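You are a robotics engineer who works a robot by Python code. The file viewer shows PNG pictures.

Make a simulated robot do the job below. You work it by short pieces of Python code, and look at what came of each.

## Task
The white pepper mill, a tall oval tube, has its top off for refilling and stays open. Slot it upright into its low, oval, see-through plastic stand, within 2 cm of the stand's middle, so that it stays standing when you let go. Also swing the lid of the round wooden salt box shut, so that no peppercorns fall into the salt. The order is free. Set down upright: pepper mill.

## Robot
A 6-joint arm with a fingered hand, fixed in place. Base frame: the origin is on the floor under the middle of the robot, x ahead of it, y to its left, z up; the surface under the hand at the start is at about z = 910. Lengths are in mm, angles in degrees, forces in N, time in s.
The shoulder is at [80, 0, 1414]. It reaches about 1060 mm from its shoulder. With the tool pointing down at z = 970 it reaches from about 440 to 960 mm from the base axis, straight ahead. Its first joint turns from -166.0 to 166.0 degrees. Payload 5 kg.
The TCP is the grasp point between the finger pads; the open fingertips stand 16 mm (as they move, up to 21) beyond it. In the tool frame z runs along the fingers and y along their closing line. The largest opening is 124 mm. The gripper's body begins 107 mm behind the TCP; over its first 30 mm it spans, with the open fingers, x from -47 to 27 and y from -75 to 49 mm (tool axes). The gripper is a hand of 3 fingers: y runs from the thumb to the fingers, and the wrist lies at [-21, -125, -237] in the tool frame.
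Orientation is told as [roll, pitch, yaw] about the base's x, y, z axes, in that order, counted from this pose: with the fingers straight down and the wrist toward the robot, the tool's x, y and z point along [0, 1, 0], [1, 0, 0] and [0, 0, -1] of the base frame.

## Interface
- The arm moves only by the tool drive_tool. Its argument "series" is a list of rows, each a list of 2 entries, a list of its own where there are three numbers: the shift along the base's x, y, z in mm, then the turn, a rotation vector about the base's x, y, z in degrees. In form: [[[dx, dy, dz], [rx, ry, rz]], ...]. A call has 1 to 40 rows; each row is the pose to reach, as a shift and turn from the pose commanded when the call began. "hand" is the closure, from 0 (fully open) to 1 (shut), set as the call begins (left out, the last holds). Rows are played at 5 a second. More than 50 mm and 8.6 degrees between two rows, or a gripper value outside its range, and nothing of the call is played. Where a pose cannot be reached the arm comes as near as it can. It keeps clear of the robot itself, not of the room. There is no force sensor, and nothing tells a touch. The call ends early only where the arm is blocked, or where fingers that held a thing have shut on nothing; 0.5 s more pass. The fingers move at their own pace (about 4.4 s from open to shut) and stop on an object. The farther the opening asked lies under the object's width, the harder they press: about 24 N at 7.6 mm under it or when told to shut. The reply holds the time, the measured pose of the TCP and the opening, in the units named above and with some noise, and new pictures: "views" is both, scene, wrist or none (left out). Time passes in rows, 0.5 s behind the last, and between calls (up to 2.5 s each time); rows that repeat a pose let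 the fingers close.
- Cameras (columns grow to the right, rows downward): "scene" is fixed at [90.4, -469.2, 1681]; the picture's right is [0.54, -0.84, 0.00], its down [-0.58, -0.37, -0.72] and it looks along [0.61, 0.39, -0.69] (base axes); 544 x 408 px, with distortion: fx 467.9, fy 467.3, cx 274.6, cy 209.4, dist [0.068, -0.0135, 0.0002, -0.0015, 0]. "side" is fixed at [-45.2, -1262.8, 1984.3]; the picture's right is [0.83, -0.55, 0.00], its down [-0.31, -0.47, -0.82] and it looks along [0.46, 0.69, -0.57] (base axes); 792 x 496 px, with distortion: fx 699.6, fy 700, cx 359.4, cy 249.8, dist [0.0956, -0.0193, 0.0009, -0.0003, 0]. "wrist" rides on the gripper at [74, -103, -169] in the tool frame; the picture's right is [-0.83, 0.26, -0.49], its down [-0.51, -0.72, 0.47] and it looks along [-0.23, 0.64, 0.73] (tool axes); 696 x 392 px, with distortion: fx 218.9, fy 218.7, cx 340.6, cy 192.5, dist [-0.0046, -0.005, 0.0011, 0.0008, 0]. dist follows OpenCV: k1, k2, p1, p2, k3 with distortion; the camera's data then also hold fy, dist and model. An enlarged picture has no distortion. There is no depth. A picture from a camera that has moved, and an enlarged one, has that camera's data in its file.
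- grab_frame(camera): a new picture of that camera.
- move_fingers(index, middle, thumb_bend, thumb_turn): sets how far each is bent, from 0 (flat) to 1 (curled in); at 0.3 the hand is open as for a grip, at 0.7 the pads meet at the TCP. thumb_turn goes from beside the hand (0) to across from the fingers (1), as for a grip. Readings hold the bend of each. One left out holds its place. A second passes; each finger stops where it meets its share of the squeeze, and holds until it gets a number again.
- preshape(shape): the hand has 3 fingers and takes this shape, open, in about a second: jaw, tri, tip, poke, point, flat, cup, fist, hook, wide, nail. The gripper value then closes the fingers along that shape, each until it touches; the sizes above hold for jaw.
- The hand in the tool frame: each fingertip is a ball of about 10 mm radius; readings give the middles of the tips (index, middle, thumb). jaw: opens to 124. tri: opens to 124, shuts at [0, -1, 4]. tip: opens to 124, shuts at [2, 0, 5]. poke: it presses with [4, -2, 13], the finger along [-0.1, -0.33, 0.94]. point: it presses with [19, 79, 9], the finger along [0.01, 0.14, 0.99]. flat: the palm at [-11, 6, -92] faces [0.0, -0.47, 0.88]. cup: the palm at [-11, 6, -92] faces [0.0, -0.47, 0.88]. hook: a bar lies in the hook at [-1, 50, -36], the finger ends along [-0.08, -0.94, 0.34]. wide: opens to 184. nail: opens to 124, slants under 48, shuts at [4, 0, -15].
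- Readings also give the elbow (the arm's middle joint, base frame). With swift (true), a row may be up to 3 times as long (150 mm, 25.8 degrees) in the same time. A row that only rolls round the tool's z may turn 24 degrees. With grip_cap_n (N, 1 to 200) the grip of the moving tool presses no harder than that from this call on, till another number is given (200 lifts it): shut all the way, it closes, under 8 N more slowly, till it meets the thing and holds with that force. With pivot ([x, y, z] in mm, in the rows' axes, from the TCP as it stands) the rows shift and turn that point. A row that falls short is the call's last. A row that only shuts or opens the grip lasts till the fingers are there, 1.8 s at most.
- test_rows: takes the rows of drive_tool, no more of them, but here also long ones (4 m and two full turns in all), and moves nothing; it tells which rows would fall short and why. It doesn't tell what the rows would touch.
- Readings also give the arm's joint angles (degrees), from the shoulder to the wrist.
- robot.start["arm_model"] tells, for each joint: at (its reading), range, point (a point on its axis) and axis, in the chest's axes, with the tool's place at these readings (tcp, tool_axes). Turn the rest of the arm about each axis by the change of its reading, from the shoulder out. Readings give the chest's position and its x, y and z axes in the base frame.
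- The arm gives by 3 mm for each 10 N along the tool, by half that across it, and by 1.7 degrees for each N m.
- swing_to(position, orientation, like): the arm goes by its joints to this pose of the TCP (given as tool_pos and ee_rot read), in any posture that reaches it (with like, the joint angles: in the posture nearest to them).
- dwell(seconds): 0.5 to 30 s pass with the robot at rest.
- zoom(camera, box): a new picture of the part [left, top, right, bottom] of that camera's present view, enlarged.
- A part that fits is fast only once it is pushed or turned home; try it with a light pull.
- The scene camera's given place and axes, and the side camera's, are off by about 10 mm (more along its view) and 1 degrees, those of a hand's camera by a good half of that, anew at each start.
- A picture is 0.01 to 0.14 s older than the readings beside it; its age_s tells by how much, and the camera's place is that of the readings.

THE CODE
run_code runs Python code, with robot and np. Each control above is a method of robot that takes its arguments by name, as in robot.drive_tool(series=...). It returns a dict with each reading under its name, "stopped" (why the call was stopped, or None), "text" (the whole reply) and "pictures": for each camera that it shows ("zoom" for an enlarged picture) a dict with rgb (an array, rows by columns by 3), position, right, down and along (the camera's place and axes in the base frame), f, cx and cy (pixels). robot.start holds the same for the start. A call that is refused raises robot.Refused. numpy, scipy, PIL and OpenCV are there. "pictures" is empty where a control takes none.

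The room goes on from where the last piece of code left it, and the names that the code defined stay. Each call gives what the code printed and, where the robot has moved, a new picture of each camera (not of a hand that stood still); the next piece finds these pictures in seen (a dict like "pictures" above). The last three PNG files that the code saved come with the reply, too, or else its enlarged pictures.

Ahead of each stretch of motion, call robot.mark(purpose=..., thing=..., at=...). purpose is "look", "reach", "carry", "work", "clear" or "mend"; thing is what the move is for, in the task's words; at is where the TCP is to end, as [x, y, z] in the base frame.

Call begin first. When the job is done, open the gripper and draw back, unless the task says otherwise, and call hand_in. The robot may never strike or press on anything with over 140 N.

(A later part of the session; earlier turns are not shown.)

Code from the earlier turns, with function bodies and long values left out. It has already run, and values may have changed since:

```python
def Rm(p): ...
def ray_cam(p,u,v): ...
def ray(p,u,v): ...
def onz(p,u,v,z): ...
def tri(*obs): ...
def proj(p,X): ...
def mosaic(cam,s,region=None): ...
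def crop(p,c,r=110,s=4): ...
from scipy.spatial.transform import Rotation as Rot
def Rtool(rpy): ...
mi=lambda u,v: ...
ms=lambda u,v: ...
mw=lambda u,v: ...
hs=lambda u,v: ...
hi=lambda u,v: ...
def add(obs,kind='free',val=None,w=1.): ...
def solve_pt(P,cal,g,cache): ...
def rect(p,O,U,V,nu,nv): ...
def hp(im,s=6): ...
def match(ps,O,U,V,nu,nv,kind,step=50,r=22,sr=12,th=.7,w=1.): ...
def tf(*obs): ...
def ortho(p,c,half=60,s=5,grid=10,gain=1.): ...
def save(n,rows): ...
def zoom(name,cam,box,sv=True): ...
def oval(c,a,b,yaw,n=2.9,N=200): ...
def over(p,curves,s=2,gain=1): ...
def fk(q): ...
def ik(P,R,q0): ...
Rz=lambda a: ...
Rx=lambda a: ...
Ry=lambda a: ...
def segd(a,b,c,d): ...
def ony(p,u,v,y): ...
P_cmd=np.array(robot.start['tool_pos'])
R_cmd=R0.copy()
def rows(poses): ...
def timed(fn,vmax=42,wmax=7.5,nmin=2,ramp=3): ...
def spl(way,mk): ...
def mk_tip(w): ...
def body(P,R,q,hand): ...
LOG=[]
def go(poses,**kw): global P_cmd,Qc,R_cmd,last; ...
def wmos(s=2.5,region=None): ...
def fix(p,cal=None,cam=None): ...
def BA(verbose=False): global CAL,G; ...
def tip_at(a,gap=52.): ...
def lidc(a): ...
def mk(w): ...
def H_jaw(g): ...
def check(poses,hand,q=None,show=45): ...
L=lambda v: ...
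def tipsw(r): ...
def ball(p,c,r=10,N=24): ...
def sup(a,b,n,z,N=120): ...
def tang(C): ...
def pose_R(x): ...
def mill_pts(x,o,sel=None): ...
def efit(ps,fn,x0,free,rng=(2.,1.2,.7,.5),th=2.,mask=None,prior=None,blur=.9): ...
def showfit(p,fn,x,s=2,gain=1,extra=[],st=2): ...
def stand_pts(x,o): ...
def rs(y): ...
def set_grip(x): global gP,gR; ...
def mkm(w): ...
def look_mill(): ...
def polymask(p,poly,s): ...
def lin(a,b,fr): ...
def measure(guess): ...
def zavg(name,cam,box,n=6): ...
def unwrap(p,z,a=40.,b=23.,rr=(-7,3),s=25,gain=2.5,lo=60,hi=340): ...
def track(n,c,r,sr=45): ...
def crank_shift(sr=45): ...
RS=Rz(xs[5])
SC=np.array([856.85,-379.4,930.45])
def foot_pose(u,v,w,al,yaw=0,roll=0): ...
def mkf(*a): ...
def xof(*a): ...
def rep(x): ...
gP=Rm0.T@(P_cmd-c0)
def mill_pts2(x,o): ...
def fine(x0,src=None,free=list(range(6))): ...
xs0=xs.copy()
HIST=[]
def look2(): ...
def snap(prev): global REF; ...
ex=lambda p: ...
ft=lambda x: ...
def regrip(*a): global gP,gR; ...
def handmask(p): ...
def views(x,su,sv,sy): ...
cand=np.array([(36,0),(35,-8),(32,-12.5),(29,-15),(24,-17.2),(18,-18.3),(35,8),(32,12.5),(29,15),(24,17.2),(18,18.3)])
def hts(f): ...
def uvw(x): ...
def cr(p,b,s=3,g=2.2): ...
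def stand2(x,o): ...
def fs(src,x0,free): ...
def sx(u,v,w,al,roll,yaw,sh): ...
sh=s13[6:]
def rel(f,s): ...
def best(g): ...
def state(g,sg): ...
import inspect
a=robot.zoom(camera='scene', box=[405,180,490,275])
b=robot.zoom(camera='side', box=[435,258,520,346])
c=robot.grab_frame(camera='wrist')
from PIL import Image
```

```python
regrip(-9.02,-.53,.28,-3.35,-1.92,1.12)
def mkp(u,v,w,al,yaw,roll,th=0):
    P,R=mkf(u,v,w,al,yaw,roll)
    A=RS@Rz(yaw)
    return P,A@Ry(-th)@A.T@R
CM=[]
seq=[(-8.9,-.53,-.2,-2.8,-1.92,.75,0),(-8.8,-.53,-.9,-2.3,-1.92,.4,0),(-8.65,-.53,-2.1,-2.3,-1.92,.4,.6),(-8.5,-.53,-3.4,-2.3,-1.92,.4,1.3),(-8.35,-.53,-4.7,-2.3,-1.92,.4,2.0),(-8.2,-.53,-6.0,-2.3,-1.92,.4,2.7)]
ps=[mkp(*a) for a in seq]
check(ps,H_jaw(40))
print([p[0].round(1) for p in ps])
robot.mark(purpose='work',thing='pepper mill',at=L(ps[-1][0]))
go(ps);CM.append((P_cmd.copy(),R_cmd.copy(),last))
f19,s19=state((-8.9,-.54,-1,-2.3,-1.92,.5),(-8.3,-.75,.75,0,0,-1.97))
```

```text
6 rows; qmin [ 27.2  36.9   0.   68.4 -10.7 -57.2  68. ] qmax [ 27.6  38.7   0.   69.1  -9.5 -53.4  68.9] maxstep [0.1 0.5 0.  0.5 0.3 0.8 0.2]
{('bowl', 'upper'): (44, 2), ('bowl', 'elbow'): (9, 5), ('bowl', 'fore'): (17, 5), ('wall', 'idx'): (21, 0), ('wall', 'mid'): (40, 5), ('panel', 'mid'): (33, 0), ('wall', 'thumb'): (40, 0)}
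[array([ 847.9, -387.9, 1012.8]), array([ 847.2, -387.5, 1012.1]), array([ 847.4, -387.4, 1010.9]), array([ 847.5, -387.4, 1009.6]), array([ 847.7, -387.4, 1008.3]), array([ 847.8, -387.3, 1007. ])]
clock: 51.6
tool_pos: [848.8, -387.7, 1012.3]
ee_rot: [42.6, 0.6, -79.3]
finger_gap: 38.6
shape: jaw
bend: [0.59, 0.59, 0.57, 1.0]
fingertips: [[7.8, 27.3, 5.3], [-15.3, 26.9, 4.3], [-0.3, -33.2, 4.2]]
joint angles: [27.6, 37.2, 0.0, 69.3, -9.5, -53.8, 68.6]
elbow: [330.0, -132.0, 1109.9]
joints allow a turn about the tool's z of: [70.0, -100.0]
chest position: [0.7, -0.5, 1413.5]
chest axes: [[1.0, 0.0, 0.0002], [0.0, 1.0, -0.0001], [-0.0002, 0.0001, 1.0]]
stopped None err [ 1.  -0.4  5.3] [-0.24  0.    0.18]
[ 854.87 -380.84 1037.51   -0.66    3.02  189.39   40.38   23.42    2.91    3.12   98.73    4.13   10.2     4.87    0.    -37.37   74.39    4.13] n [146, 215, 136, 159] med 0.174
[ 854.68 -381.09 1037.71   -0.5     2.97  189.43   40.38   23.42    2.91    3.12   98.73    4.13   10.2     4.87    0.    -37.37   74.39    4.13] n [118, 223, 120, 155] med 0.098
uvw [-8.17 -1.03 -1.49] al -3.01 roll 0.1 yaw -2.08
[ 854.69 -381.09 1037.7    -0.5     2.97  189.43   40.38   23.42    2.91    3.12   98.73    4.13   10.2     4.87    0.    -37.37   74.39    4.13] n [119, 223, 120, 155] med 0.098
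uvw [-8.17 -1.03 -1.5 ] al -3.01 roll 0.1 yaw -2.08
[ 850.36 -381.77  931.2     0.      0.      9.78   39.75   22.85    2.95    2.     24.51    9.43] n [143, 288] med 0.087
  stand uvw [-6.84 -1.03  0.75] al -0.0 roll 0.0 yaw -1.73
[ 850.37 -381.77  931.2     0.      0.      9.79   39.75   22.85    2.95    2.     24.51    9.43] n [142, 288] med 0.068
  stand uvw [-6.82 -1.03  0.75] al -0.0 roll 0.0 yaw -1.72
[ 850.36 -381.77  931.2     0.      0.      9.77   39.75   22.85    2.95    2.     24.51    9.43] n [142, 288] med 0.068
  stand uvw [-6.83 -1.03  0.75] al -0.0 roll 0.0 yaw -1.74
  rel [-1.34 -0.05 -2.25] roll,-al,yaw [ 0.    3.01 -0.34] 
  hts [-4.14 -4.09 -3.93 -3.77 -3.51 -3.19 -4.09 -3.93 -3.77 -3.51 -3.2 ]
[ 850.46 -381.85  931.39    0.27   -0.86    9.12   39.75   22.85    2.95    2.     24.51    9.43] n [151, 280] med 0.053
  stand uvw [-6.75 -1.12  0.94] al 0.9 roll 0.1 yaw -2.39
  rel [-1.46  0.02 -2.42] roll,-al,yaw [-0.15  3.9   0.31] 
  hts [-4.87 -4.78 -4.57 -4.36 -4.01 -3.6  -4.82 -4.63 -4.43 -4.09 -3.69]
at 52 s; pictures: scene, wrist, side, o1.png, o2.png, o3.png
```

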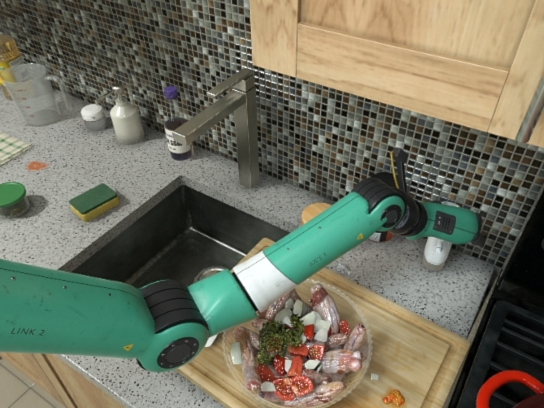

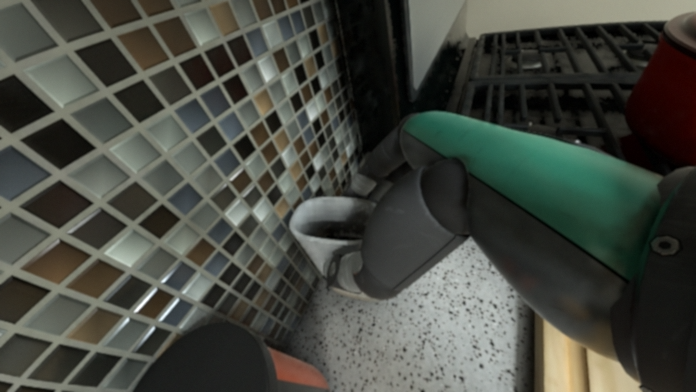

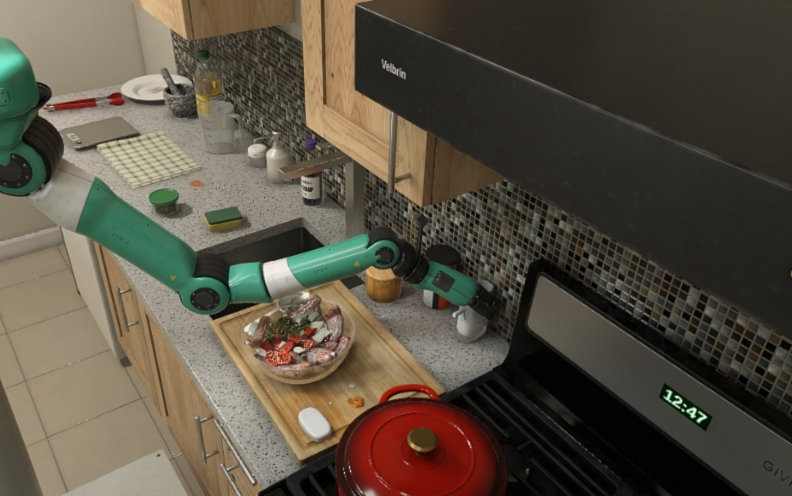

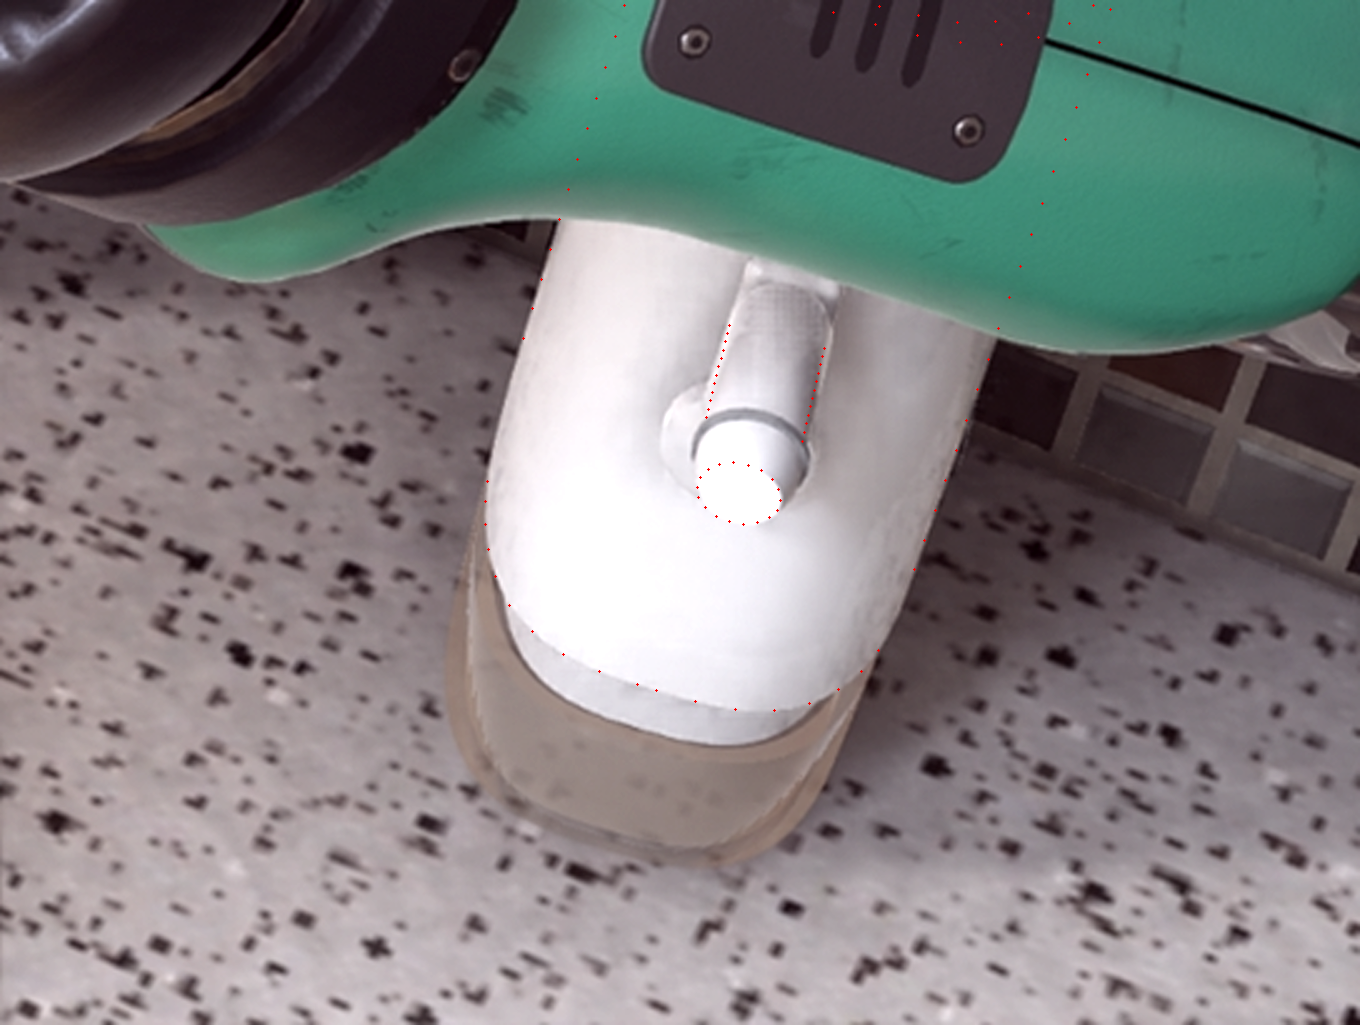

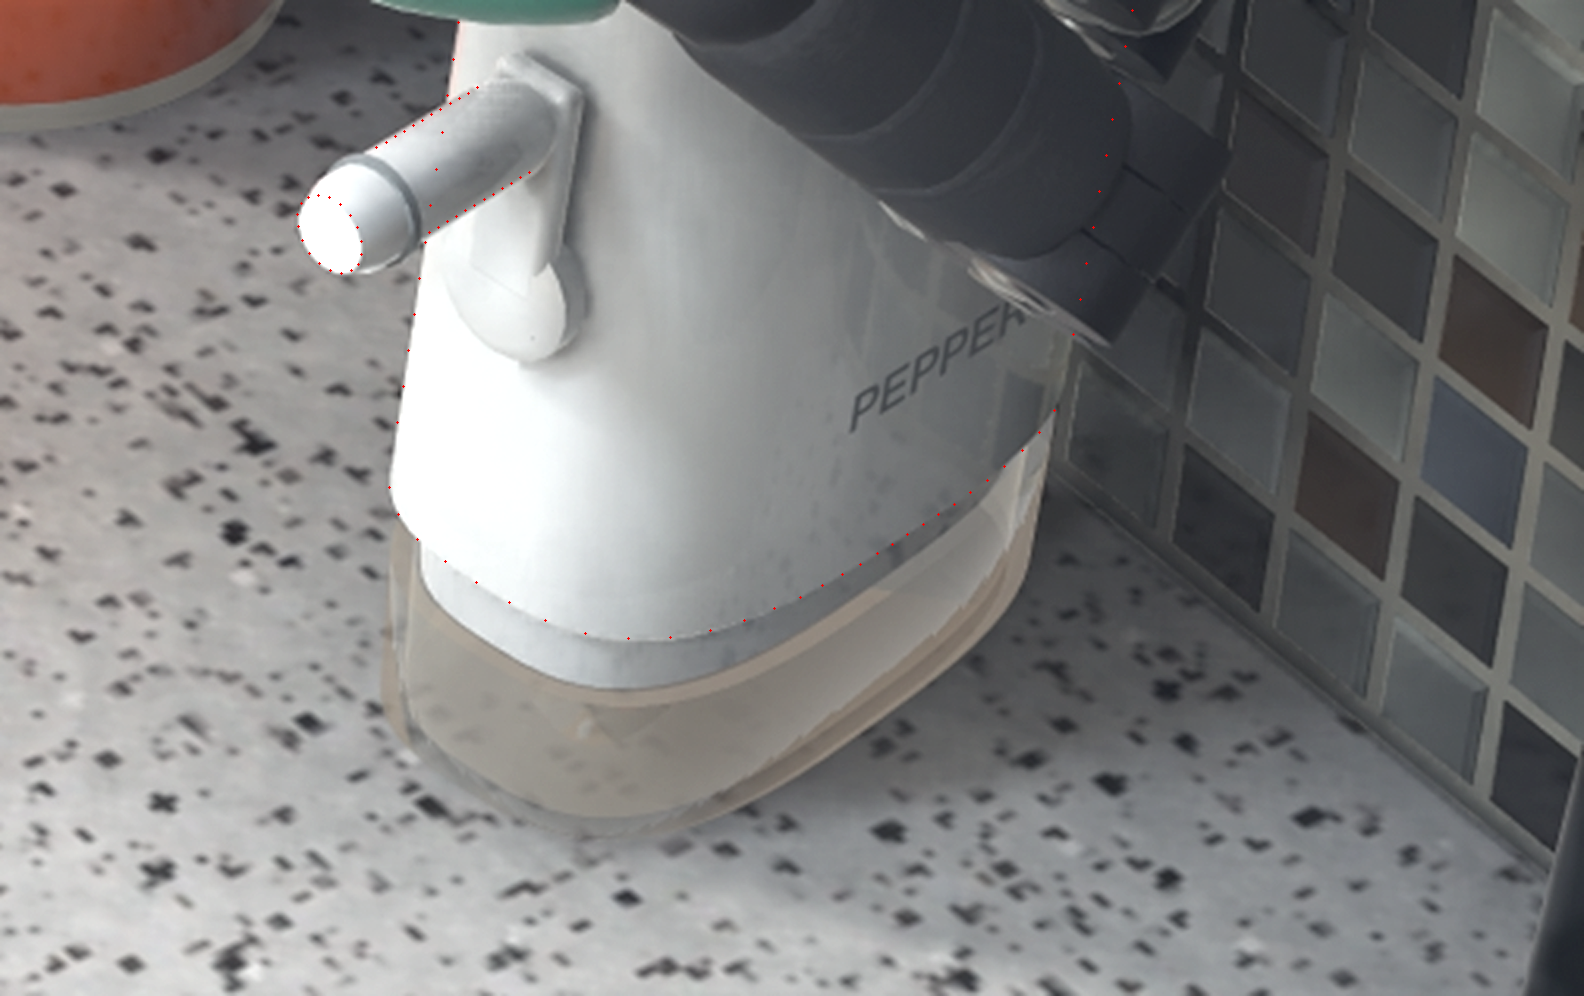

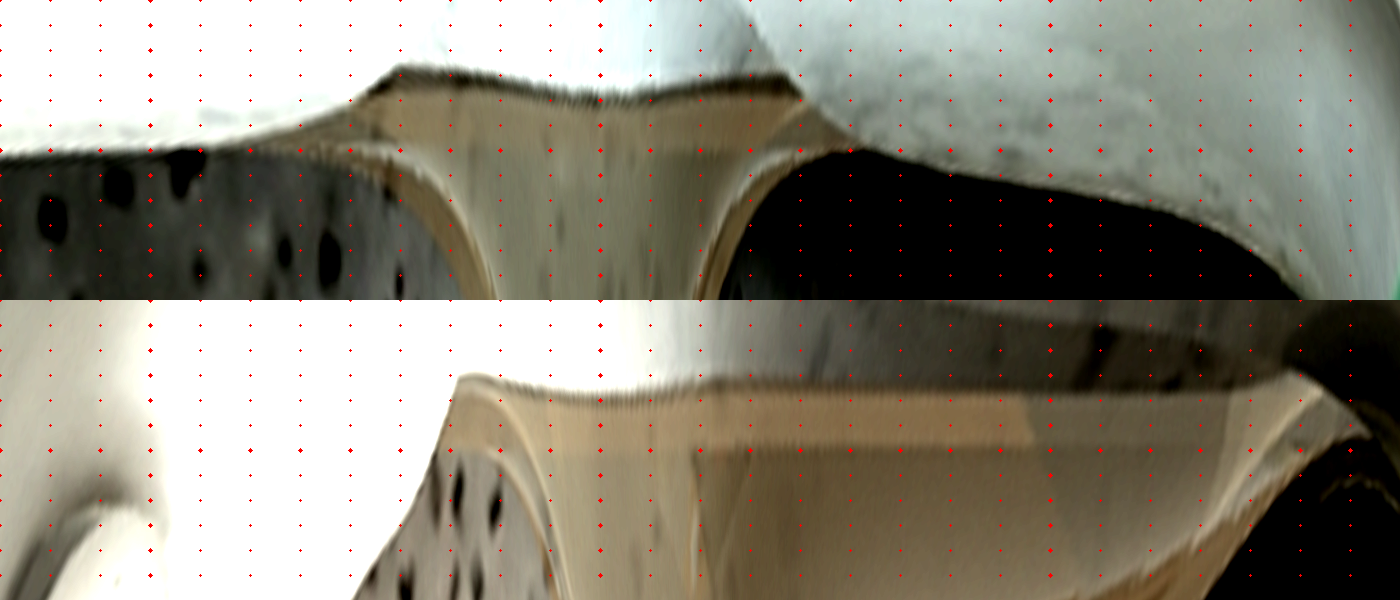

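```python
print(len(HIST))
import io,contextlib
ST_={}
guess={10:(-5,2.5,-.6),11:(-5,2,0),12:(-8,2.5,2),13:(-9.25,1.49,-1.98),14:(-9,-.5,-3)}
for n,(gu,gv,gy) in guess.items():
    H=HIST[n-10];f=globals()[f'f{n}']
    print('=====',n);fine(f,H)
    res=[]
    for du in(-1,0,1):
      for dy in(-2,0,2):
        with contextlib.redirect_stdout(io.StringIO()) as o:
            s=sx(gu+du,gv,.75,0,0,gy+dy,sh)
            s=efit([H['s_sc'],H['s_si']],stand2,s,[0,1,5],rng=(1.2,1,1,.8),th=.5,blur=1.4)
            for _ in range(2):s=fs(H,s,[0,1,5])
        ln=o.getvalue().split('\n');print(ln[-3][ln[-3].index(' n ['):],ln[-2])
        nn=eval(ln[-3][ln[-3].index(' n [')+3:ln[-3].index(' med')]);res.append((sum(nn),s))
    s=max(res,key=lambda a:a[0])[1];ST_[n]=s;rel(f,s);s2=fs(H,s,list(range(6)));rel(f,s2)
```

```text
10
===== 10
[ 844.68 -382.22 1036.97    2.54   -4.3   191.02   40.38   23.42    2.91    3.12   98.73    4.13   10.2     4.87    0.    -37.37   74.39    4.13] n [159, 229, 124, 151] med 0.094
uvw [-3.52  2.76 -1.96] al 4.72 roll 1.63 yaw -0.49
 n [142, 285] med 0.069   stand uvw [-4.54  2.33  0.75] al -0.0 roll 0.0 yaw -1.79
 n [142, 285] med 0.068   stand uvw [-4.54  2.33  0.75] al -0.0 roll 0.0 yaw -1.78
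 n [142, 285] med 0.069   stand uvw [-4.54  2.33  0.75] al -0.0 roll 0.0 yaw -1.79
 n [142, 285] med 0.067   stand uvw [-4.54  2.33  0.75] al -0.0 roll 0.0 yaw -1.79
 n [142, 285] med 0.069   stand uvw [-4.54  2.33  0.75] al -0.0 roll 0.0 yaw -1.78
 n [142, 285] med 0.068   stand uvw [-4.54  2.33  0.75] al -0.0 roll 0.0 yaw -1.78
 n [142, 285] med 0.068   stand uvw [-4.54  2.33  0.75] al -0.0 roll 0.0 yaw -1.79
 n [142, 285] med 0.068   stand uvw [-4.54  2.33  0.75] al -0.0 roll 0.0 yaw -1.79
 n [142, 285] med 0.068   stand uvw [-4.54  2.33  0.75] al -0.0 roll 0.0 yaw -1.78
  rel [ 1.01  0.46 -2.72] roll,-al,yaw [ 1.72 -4.69  1.3 ] 
  hts [ 0.23 -0.08 -0.46 -0.78 -1.25 -1.77  0.39  0.27  0.1  -0.25 -0.71]
[ 851.88 -378.07  931.23   -0.18   -0.04    9.73   39.75   22.85    2.95    2.     24.51    9.43] n [144, 288] med 0.068
  stand uvw [-4.61  2.3   0.78] al 0.0 roll -0.19 yaw -1.78
  rel [ 1.07  0.5  -2.75] roll,-al,yaw [ 1.91 -4.68  1.28] 
  hts [ 0.2  -0.14 -0.53 -0.86 -1.34 -1.87  0.38  0.28  0.11 -0.23 -0.68]
===== 11
[ 850.08 -379.95 1038.54    0.5    -1.55  194.63   40.38   23.42    2.91    3.12   98.73    4.13   10.2     4.87    0.    -37.37   74.39    4.13] n [144, 205, 127, 156] med 0.1
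uvw [-3.66  1.16 -0.76] al 1.62 roll 0.18 yaw 3.12
 n [160, 291] med 0.1   stand uvw [-4.61  0.97  0.75] al -0.0 roll 0.0 yaw 0.4
 n [160, 290] med 0.101   stand uvw [-4.61  0.97  0.75] al -0.0 roll 0.0 yaw 0.39
 n [160, 290] med 0.101   stand uvw [-4.61  0.97  0.75] al -0.0 roll 0.0 yaw 0.4
 n [160, 290] med 0.101   stand uvw [-4.61  0.97  0.75] al -0.0 roll 0.0 yaw 0.4
 n [160, 290] med 0.096   stand uvw [-4.61  0.97  0.75] al -0.0 roll 0.0 yaw 0.4
 n [160, 290] med 0.101   stand uvw [-4.61  0.97  0.75] al -0.0 roll 0.0 yaw 0.4
 n [103, 185] med 0.177   stand uvw [-4.62  2.87  0.75] al -0.0 roll 0.0 yaw -5.36
 n [160, 290] med 0.101   stand uvw [-4.61  0.97  0.75] al -0.0 roll 0.0 yaw 0.4
 n [160, 290] med 0.1   stand uvw [-4.61  0.97  0.75] al -0.0 roll 0.0 yaw 0.42
  rel [ 0.95  0.19 -1.51] roll,-al,yaw [ 0.14 -1.63  2.72] 
  hts [-0.49 -0.53 -0.62 -0.71 -0.86 -1.03 -0.5  -0.58 -0.66 -0.8  -0.97]
[ 852.28 -379.38  931.28   -0.16   -0.39   11.9    39.75   22.85    2.95    2.     24.51    9.43] n [155, 290] med 0.065
  stand uvw [-4.48  0.93  0.83] al 0.35 roll -0.24 yaw 0.39
  rel [ 0.81  0.23 -1.59] roll,-al,yaw [ 0.39 -1.28  2.72] 
  hts [-0.78 -0.85 -0.95 -1.03 -1.16 -1.3  -0.75 -0.79 -0.85 -0.94 -1.07]
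===== 12
[ 847.37 -380.53 1038.51    1.16   -1.3   195.6    40.38   23.42    2.91    3.12   98.73    4.13   10.2     4.87    0.    -37.37   74.39    4.13] n [146, 206, 129, 156] med 0.115
uvw [-6.66  2.46 -0.79] al 1.5 roll 0.88 yaw 4.09
 n [168, 284] med 0.118   stand uvw [-7.39  1.74  0.75] al -0.0 roll 0.0 yaw 0.3
 n [146, 255] med 0.164   stand uvw [-7.49  3.02  0.75] al -0.0 roll 0.0 yaw 4.53
 n [142, 255] med 0.148   stand uvw [-7.49  3.02  0.75] al -0.0 roll 0.0 yaw 4.49
 n [168, 285] med 0.116   stand uvw [-7.4   1.74  0.75] al -0.0 roll 0.0 yaw 0.29
 n [168, 284] med 0.113   stand uvw [-7.39  1.74  0.75] al -0.0 roll 0.0 yaw 0.29
 n [143, 256] med 0.146   stand uvw [-7.49  3.02  0.75] al -0.0 roll 0.0 yaw 4.51
 n [168, 285] med 0.116   stand uvw [-7.4   1.74  0.75] al -0.0 roll 0.0 yaw 0.29
 n [168, 284] med 0.114   stand uvw [-7.4   1.74  0.75] al -0.0 roll 0.0 yaw 0.29
 n [146, 254] med 0.141   stand uvw [-7.49  3.03  0.75] al -0.0 roll 0.0 yaw 4.53
  rel [ 0.74  0.71 -1.54] roll,-al,yaw [ 0.82 -1.53  3.8 ] 
  hts [-0.56 -0.7  -0.84 -0.95 -1.12 -1.3  -0.48 -0.5  -0.55 -0.66 -0.81]
[ 849.25 -379.26  931.33   -0.44   -0.35   11.87   39.75   22.85    2.95    2.     24.51    9.43] n [170, 289] med 0.068
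  stand uvw [-7.42  1.66  0.88] al 0.25 roll -0.5 yaw 0.36
  rel [ 0.75  0.81 -1.67] roll,-al,yaw [ 1.33 -1.3   3.72] 
  hts [-0.82 -1.03 -1.2  -1.32 -1.49 -1.66 -0.67 -0.64 -0.65 -0.72 -0.84]
===== 13
[ 844.01 -383.74 1037.87    2.33   -2.21  190.38   40.38   23.42    2.91    3.12   98.73    4.13   10.2     4.87    0.    -37.37   74.39    4.13] n [111, 225, 120, 156] med 0.099
uvw [-8.46  1.8  -1.31] al 2.63 roll 1.84 yaw -1.13
 n [112, 281] med 0.068   stand uvw [-9.3   1.46  0.75] al -0.0 roll 0.0 yaw -2.01
 n [111, 281] med 0.067   stand uvw [-9.3   1.46  0.75] al -0.0 roll 0.0 yaw -2.0
 n [111, 281] med 0.067   stand uvw [-9.3   1.46  0.75] al -0.0 roll 0.0 yaw -2.0
 n [112, 281] med 0.066   stand uvw [-9.31  1.46  0.75] al -0.0 roll 0.0 yaw -2.01
 n [111, 281] med 0.067   stand uvw [-9.3   1.46  0.75] al -0.0 roll 0.0 yaw -2.0
 n [111, 281] med 0.068   stand uvw [-9.3   1.46  0.75] al -0.0 roll 0.0 yaw -2.0
 n [111, 281] med 0.067   stand uvw [-9.3   1.46  0.75] al -0.0 roll 0.0 yaw -2.0
 n [111, 281] med 0.067   stand uvw [-9.3   1.46  0.75] al -0.0 roll 0.0 yaw -2.0
 n [111, 281] med 0.067   stand uvw [-9.3   1.46  0.75] al -0.0 roll 0.0 yaw -2.0
  rel [ 0.83  0.38 -2.05] roll,-al,yaw [ 1.91 -2.58  0.87] 
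  hts [-0.43 -0.74 -1.02 -1.24 -1.54 -1.84 -0.21 -0.2  -0.25 -0.4  -0.64]
[ 847.46 -379.76  931.09    0.      0.18    9.63   39.75   22.85    2.95    2.     24.51    9.43] n [109, 283] med 0.056
  stand uvw [-9.28  1.52  0.64] al -0.18 roll 0.04 yaw -1.88
  rel [ 0.81  0.31 -1.94] roll,-al,yaw [ 1.87 -2.76  0.75] 
  hts [-0.21 -0.51 -0.8  -1.03 -1.34 -1.67  0.    0.   -0.06 -0.23 -0.48]
===== 14
[ 845.82 -385.79 1038.36    2.36   -1.75  187.73   40.38   23.42    2.91    3.12   98.73    4.13   10.2     4.87    0.    -37.37   74.39    4.13] n [113, 223, 118, 159] med 0.097
uvw [-7.92 -0.33 -0.85] al 2.19 roll 1.97 yaw -3.78
 n [104, 179] med 0.104   stand uvw [-9.   -0.04  0.75] al -0.0 roll 0.0 yaw -4.86
 n [104, 182] med 0.107   stand uvw [-9.   -0.04  0.75] al -0.0 roll 0.0 yaw -4.83
 n [104, 181] med 0.105   stand uvw [-8.99 -0.04  0.75] al -0.0 roll 0.0 yaw -4.84
 n [104, 179] med 0.1   stand uvw [-9.   -0.04  0.75] al -0.0 roll 0.0 yaw -4.86
 n [104, 179] med 0.1   stand uvw [-9.   -0.04  0.75] al -0.0 roll 0.0 yaw -4.86
 n [104, 180] med 0.109   stand uvw [-9.   -0.04  0.75] al -0.0 roll 0.0 yaw -4.84
 n [104, 181] med 0.106   stand uvw [-9.   -0.04  0.75] al -0.0 roll 0.0 yaw -4.84
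 n [125, 221] med 0.098   stand uvw [-6.6  -0.24  0.75] al -0.0 roll 0.0 yaw -3.89
 n [127, 221] med 0.098   stand uvw [-6.6  -0.24  0.75] al -0.0 roll 0.0 yaw -3.88
  rel [-1.31 -0.18 -1.6 ] roll,-al,yaw [ 2.11 -2.06  0.1 ] 
  hts [-0.3  -0.63 -0.91 -1.11 -1.37 -1.62 -0.04  0.01 -0.   -0.1  -0.28]
[ 848.41 -381.79  932.87    2.1     1.62    8.15   39.75   22.85    2.95    2.     24.51    9.43] n [146, 274] med 0.067
  stand uvw [-8.75 -0.66  2.42] al -1.17 roll 2.39 yaw -3.36
  rel [ 0.88  0.25 -3.26] roll,-al,yaw [-0.21 -3.39 -0.36] 
  hts [-1.14 -1.17 -1.33 -1.5  -1.79 -2.14 -1.22 -1.42 -1.6  -1.91 -2.26]
at 52 s; pictures: none, as the robot has not moved
```

```python
seq=[(-8.3,-.8,-4.2,-2.5,-1.92,.4,1.8),(-8.3,-.9,-2.2,-2.7,-1.92,.4,1.0),(-8.1,-.9,-.6,-2.6,-1.92,.4,.6),(-7.7,-.9,.2,-2.2,-1.92,.4,.5),(-7.4,-.9,.3,-1.9,-1.92,.4,.5)]
ps=[mkp(*a) for a in seq]
robot.mark(purpose='mend',thing='pepper mill',at=L(ps[-1][0]))
go(ps);CM.append((P_cmd.copy(),R_cmd.copy(),last))
f20,s20=state((-7.4,-.9,.3,-1.9,-1.92,.4),(-6.8,-1.0,.75,0,0,-1.97))
```

```text
clock: 53.0
tool_pos: [849.2, -386.9, 1014.1]
ee_rot: [40.6, 1.0, -79.4]
finger_gap: 38.7
shape: jaw
bend: [0.59, 0.59, 0.57, 1.0]
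fingertips: [[7.8, 27.3, 5.3], [-15.3, 26.9, 4.3], [-0.3, -33.2, 4.2]]
joint angles: [27.4, 38.3, 0.0, 68.8, -10.2, -56.1, 68.2]
elbow: [334.6, -130.1, 1111.3]
joints allow a turn about the tool's z of: [70.0, -100.0]
chest position: [1.0, -0.7, 1413.5]
chest axes: [[1.0, 0.0, 0.0], [0.0, 1.0, 0.0001], [0.0, -0.0001, 1.0]]
stopped None err [1.1 0.7 0.8] [0.09 0.27 0.11]
[ 853.86 -381.68 1039.04   -0.15    1.67  189.63   40.38   23.42    2.91    3.12   98.73    4.13   10.2     4.87    0.    -37.37   74.39    4.13] n [138, 208, 137, 157] med 0.179
[ 853.75 -381.95 1039.17    0.02    1.62  189.69   40.38   23.42    2.91    3.12   98.73    4.13   10.2     4.87    0.    -37.37   74.39    4.13] n [105, 219, 120, 158] med 0.103
uvw [-6.57 -1.22 -0.13] al -1.59 roll 0.35 yaw -1.82
[ 853.74 -381.95 1039.18    0.02    1.62  189.69   40.38   23.42    2.91    3.12   98.73    4.13   10.2     4.87    0.    -37.37   74.39    4.13] n [106, 219, 119, 158] med 0.103
uvw [-6.57 -1.22 -0.13] al -1.59 roll 0.34 yaw -1.82
[ 851.38 -381.9   931.2     0.      0.      9.63   39.75   22.85    2.95    2.     24.51    9.43] n [163, 283] med 0.066
  stand uvw [-5.86 -1.36  0.75] al -0.0 roll 0.0 yaw -1.88
[ 851.37 -381.9   931.2     0.      0.      9.64   39.75   22.85    2.95    2.     24.51    9.43] n [163, 283] med 0.066
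  stand uvw [-5.86 -1.36  0.75] al -0.0 roll 0.0 yaw -1.87
[ 851.38 -381.9   931.2     0.      0.      9.63   39.75   22.85    2.95    2.     24.51    9.43] n [162, 283] med 0.066
  stand uvw [-5.86 -1.36  0.75] al -0.0 roll 0.0 yaw -1.88
  rel [-0.72  0.12 -0.88] roll,-al,yaw [0.29 1.6  0.06] 
  hts [-1.88 -1.9  -1.84 -1.77 -1.64 -1.48 -1.81 -1.71 -1.61 -1.46 -1.29]
[ 851.52 -381.84  931.13    0.02   -0.15    9.59   39.75   22.85    2.95    2.     24.51    9.43] n [163, 282] med 0.065
  stand uvw [-5.71 -1.32  0.68] al 0.15 roll -0.01 yaw -1.92
  rel [-0.87  0.07 -0.81] roll,-al,yaw [0.3  1.75 0.11] 
  hts [-1.91 -1.92 -1.85 -1.77 -1.63 -1.46 -1.84 -1.72 -1.62 -1.45 -1.26]
at 53 s; pictures: scene, wrist, side, o1.png, o2.png, o3.png
```

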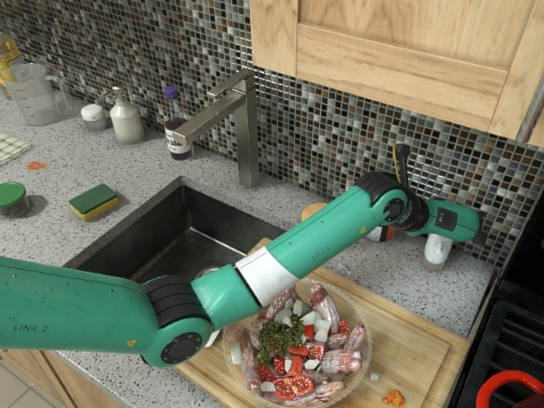

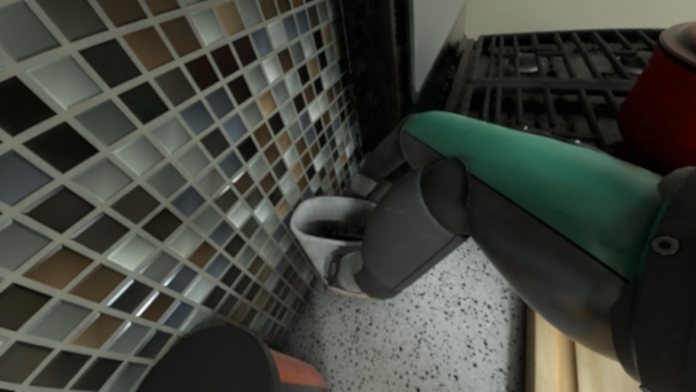

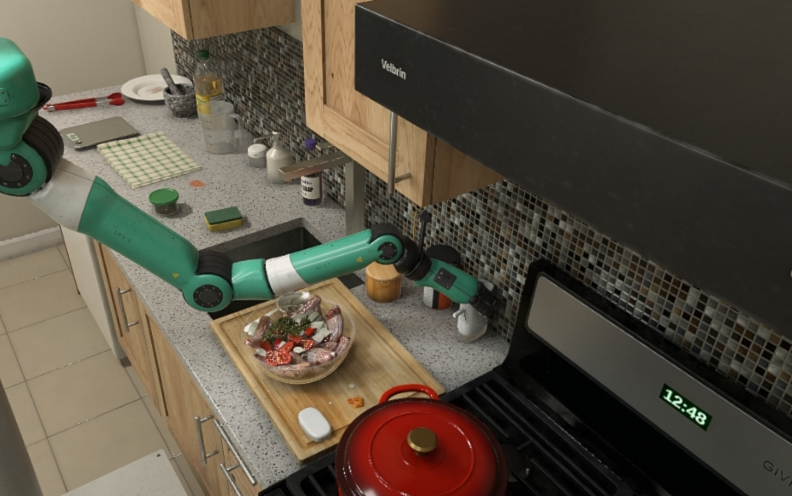

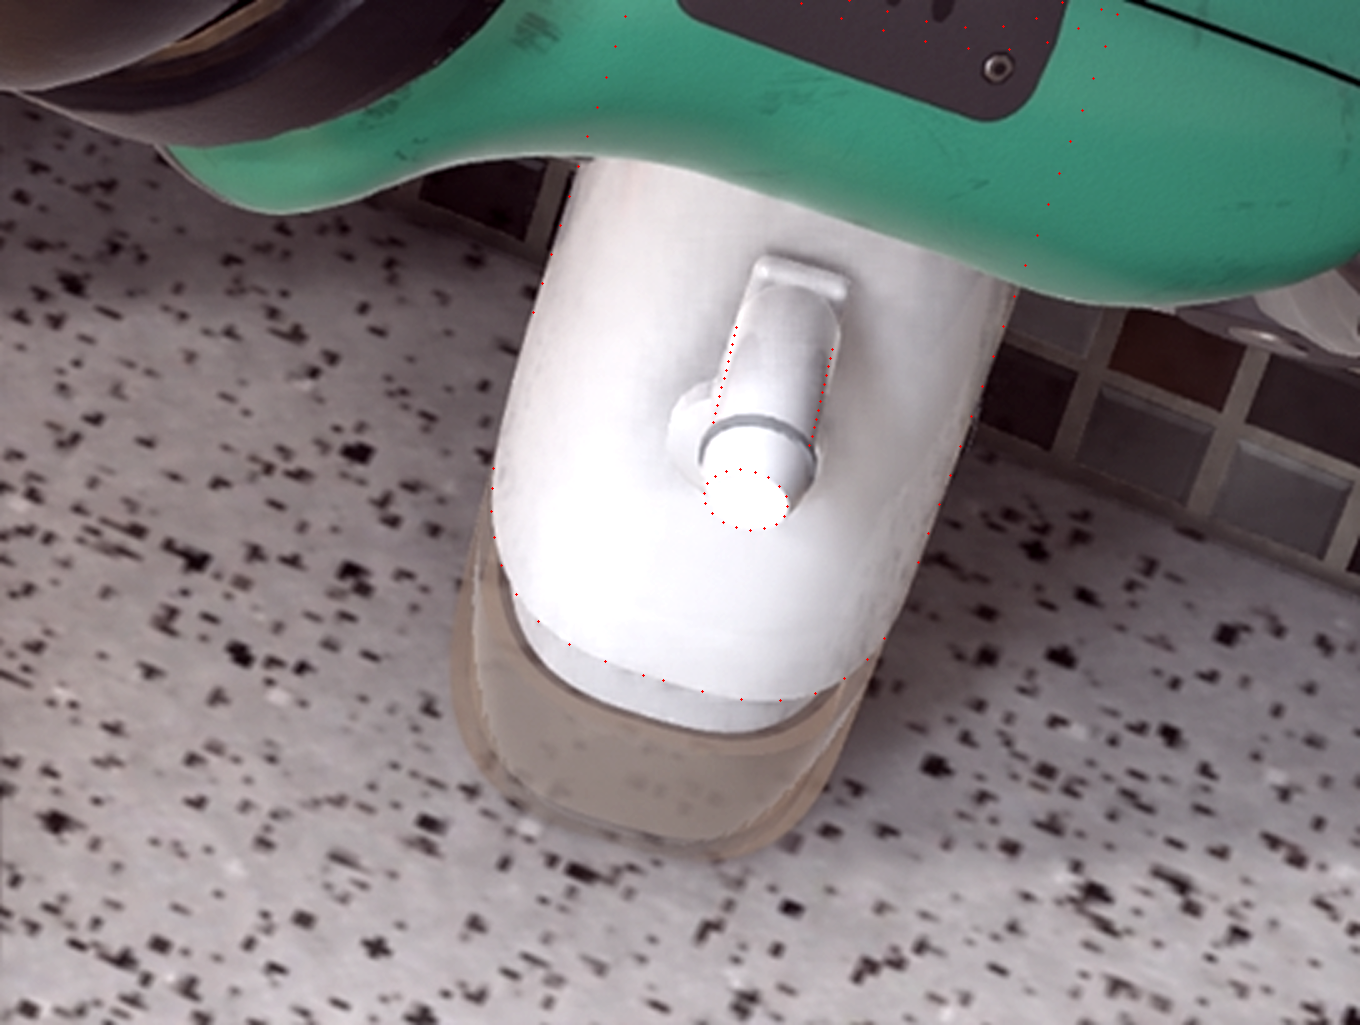

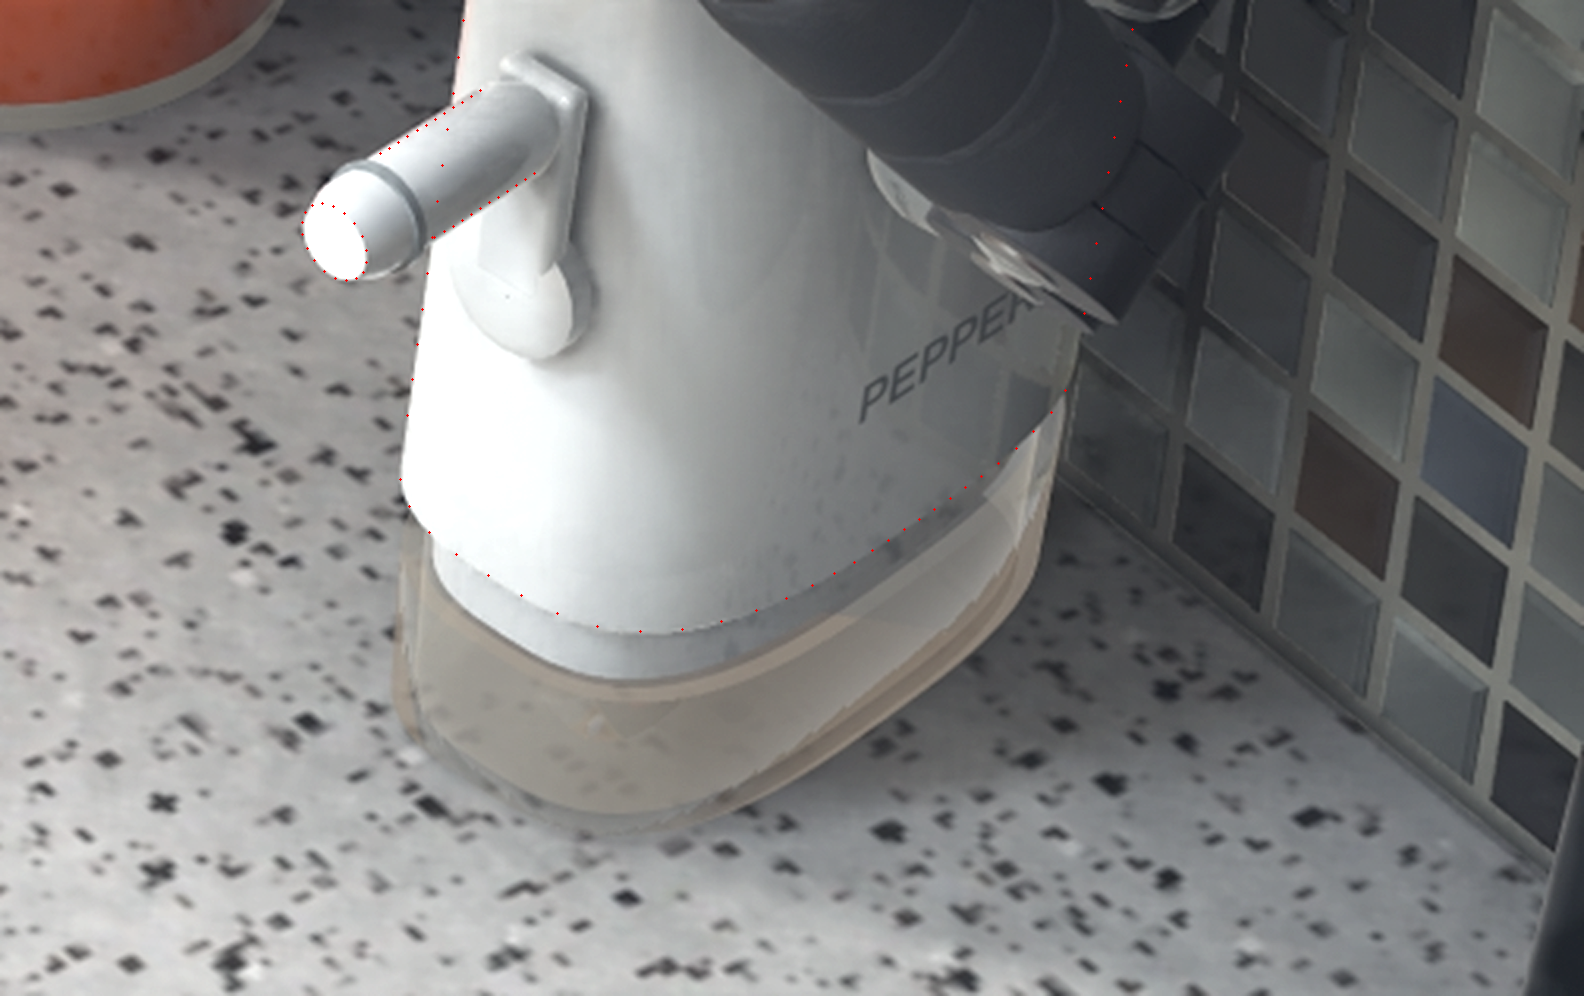

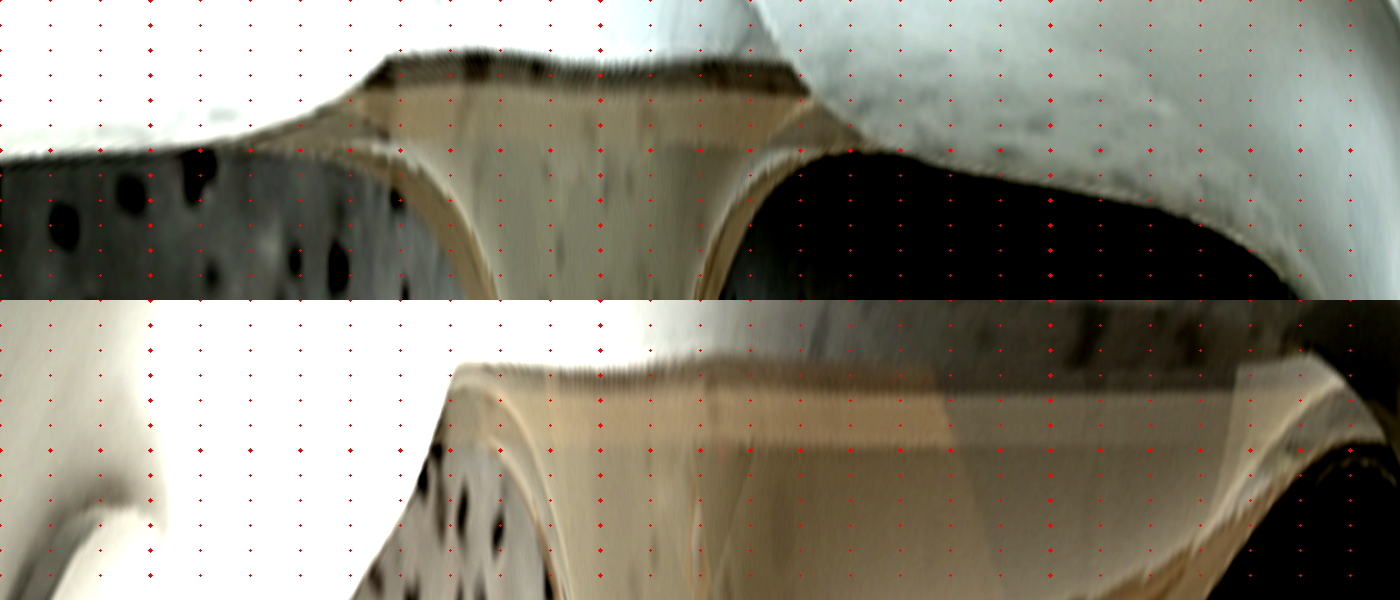

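```python
regrip(-6.57,-1.22,-.13,-1.59,-1.82,.34)
seq=[(-6.5,-1.22,-.5,-1.0,-1.82,.3,0),(-6.45,-1.22,-1.2,-.4,-1.82,.25,0),(-6.3,-1.22,-2.3,-.2,-1.82,.2,.2),(-6.0,-1.22,-3.6,-.2,-1.82,.2,.4),(-5.7,-1.22,-4.8,-.2,-1.82,.2,.6)]
ps=[mkp(*a) for a in seq]
robot.mark(purpose='work',thing='pepper mill',at=L(ps[-1][0]))
go(ps);CM.append((P_cmd.copy(),R_cmd.copy(),last))
f21,s21=state((-6.4,-1.2,-1,-.6,-1.82,.3),(-5.8,-1.36,.75,0,0,-1.9))
```

```text
clock: 54.4
tool_pos: [849.2, -388.0, 1013.3]
ee_rot: [42.7, 0.6, -79.4]
finger_gap: 38.4
shape: jaw
bend: [0.59, 0.59, 0.57, 1.0]
fingertips: [[7.8, 27.3, 5.3], [-15.3, 26.9, 4.3], [-0.3, -33.2, 4.2]]
joint angles: [27.6, 37.1, 0.0, 69.5, -9.5, -53.7, 68.7]
elbow: [331.8, -128.8, 1109.3]
joints allow a turn about the tool's z of: [70.0, -100.0]
chest position: [0.8, -0.6, 1413.5]
chest axes: [[1.0, 0.0, 0.0001], [0.0, 1.0, 0.0], [-0.0001, 0.0, 1.0]]
stopped None err [ 2.3 -0.4  4.7] [-0.12  0.12  0.08]
[ 854.15 -381.36 1038.34   -0.5     1.84  189.59   40.38   23.42    2.91    3.12   98.73    4.13   10.2     4.87    0.    -37.37   74.39    4.13] n [150, 211, 136, 156] med 0.158
[ 853.99 -381.6  1038.49   -0.36    1.8   189.65   40.38   23.42    2.91    3.12   98.73    4.13   10.2     4.87    0.    -37.37   74.39    4.13] n [127, 222, 121, 157] med 0.099
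uvw [-6.73 -1.57 -0.81] al -1.84 roll 0.01 yaw -1.86
[ 854.   -381.59 1038.49   -0.37    1.81  189.66   40.38   23.42    2.91    3.12   98.73    4.13   10.2     4.87    0.    -37.37   74.39    4.13] n [127, 222, 121, 157] med 0.099
uvw [-6.74 -1.57 -0.81] al -1.84 roll 0.0 yaw -1.85
[ 852.48 -382.24  931.2     0.      0.      9.14   39.75   22.85    2.95    2.     24.51    9.43] n [133, 276] med 0.067
  stand uvw [-4.85 -1.91  0.75] al -0.0 roll 0.0 yaw -2.37
[ 852.48 -382.24  931.2     0.      0.      9.14   39.75   22.85    2.95    2.     24.51    9.43] n [131, 276] med 0.066
  stand uvw [-4.85 -1.91  0.75] al -0.0 roll 0.0 yaw -2.37
[ 852.47 -382.24  931.2     0.      0.      9.14   39.75   22.85    2.95    2.     24.51    9.43] n [130, 276] med 0.066
  stand uvw [-4.86 -1.91  0.75] al -0.0 roll 0.0 yaw -2.37
  rel [-1.89  0.26 -1.56] roll,-al,yaw [-0.07  1.84  0.52] 
  hts [-2.72 -2.68 -2.57 -2.48 -2.31 -2.12 -2.69 -2.6  -2.51 -2.35 -2.16]
[ 852.7  -382.06  930.99   -0.01   -0.09    9.16   39.75   22.85    2.95    2.     24.51    9.43] n [124, 278] med 0.07
  stand uvw [-4.6  -1.78  0.54] al 0.09 roll -0.03 yaw -2.35
  rel [-2.15  0.12 -1.34] roll,-al,yaw [-0.04  1.93  0.5 ] 
  hts [-2.55 -2.52 -2.41 -2.31 -2.14 -1.94 -2.53 -2.43 -2.33 -2.16 -1.96]
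at 54 s; pictures: scene, wrist, side, o1.png, o2.png, o3.png
```

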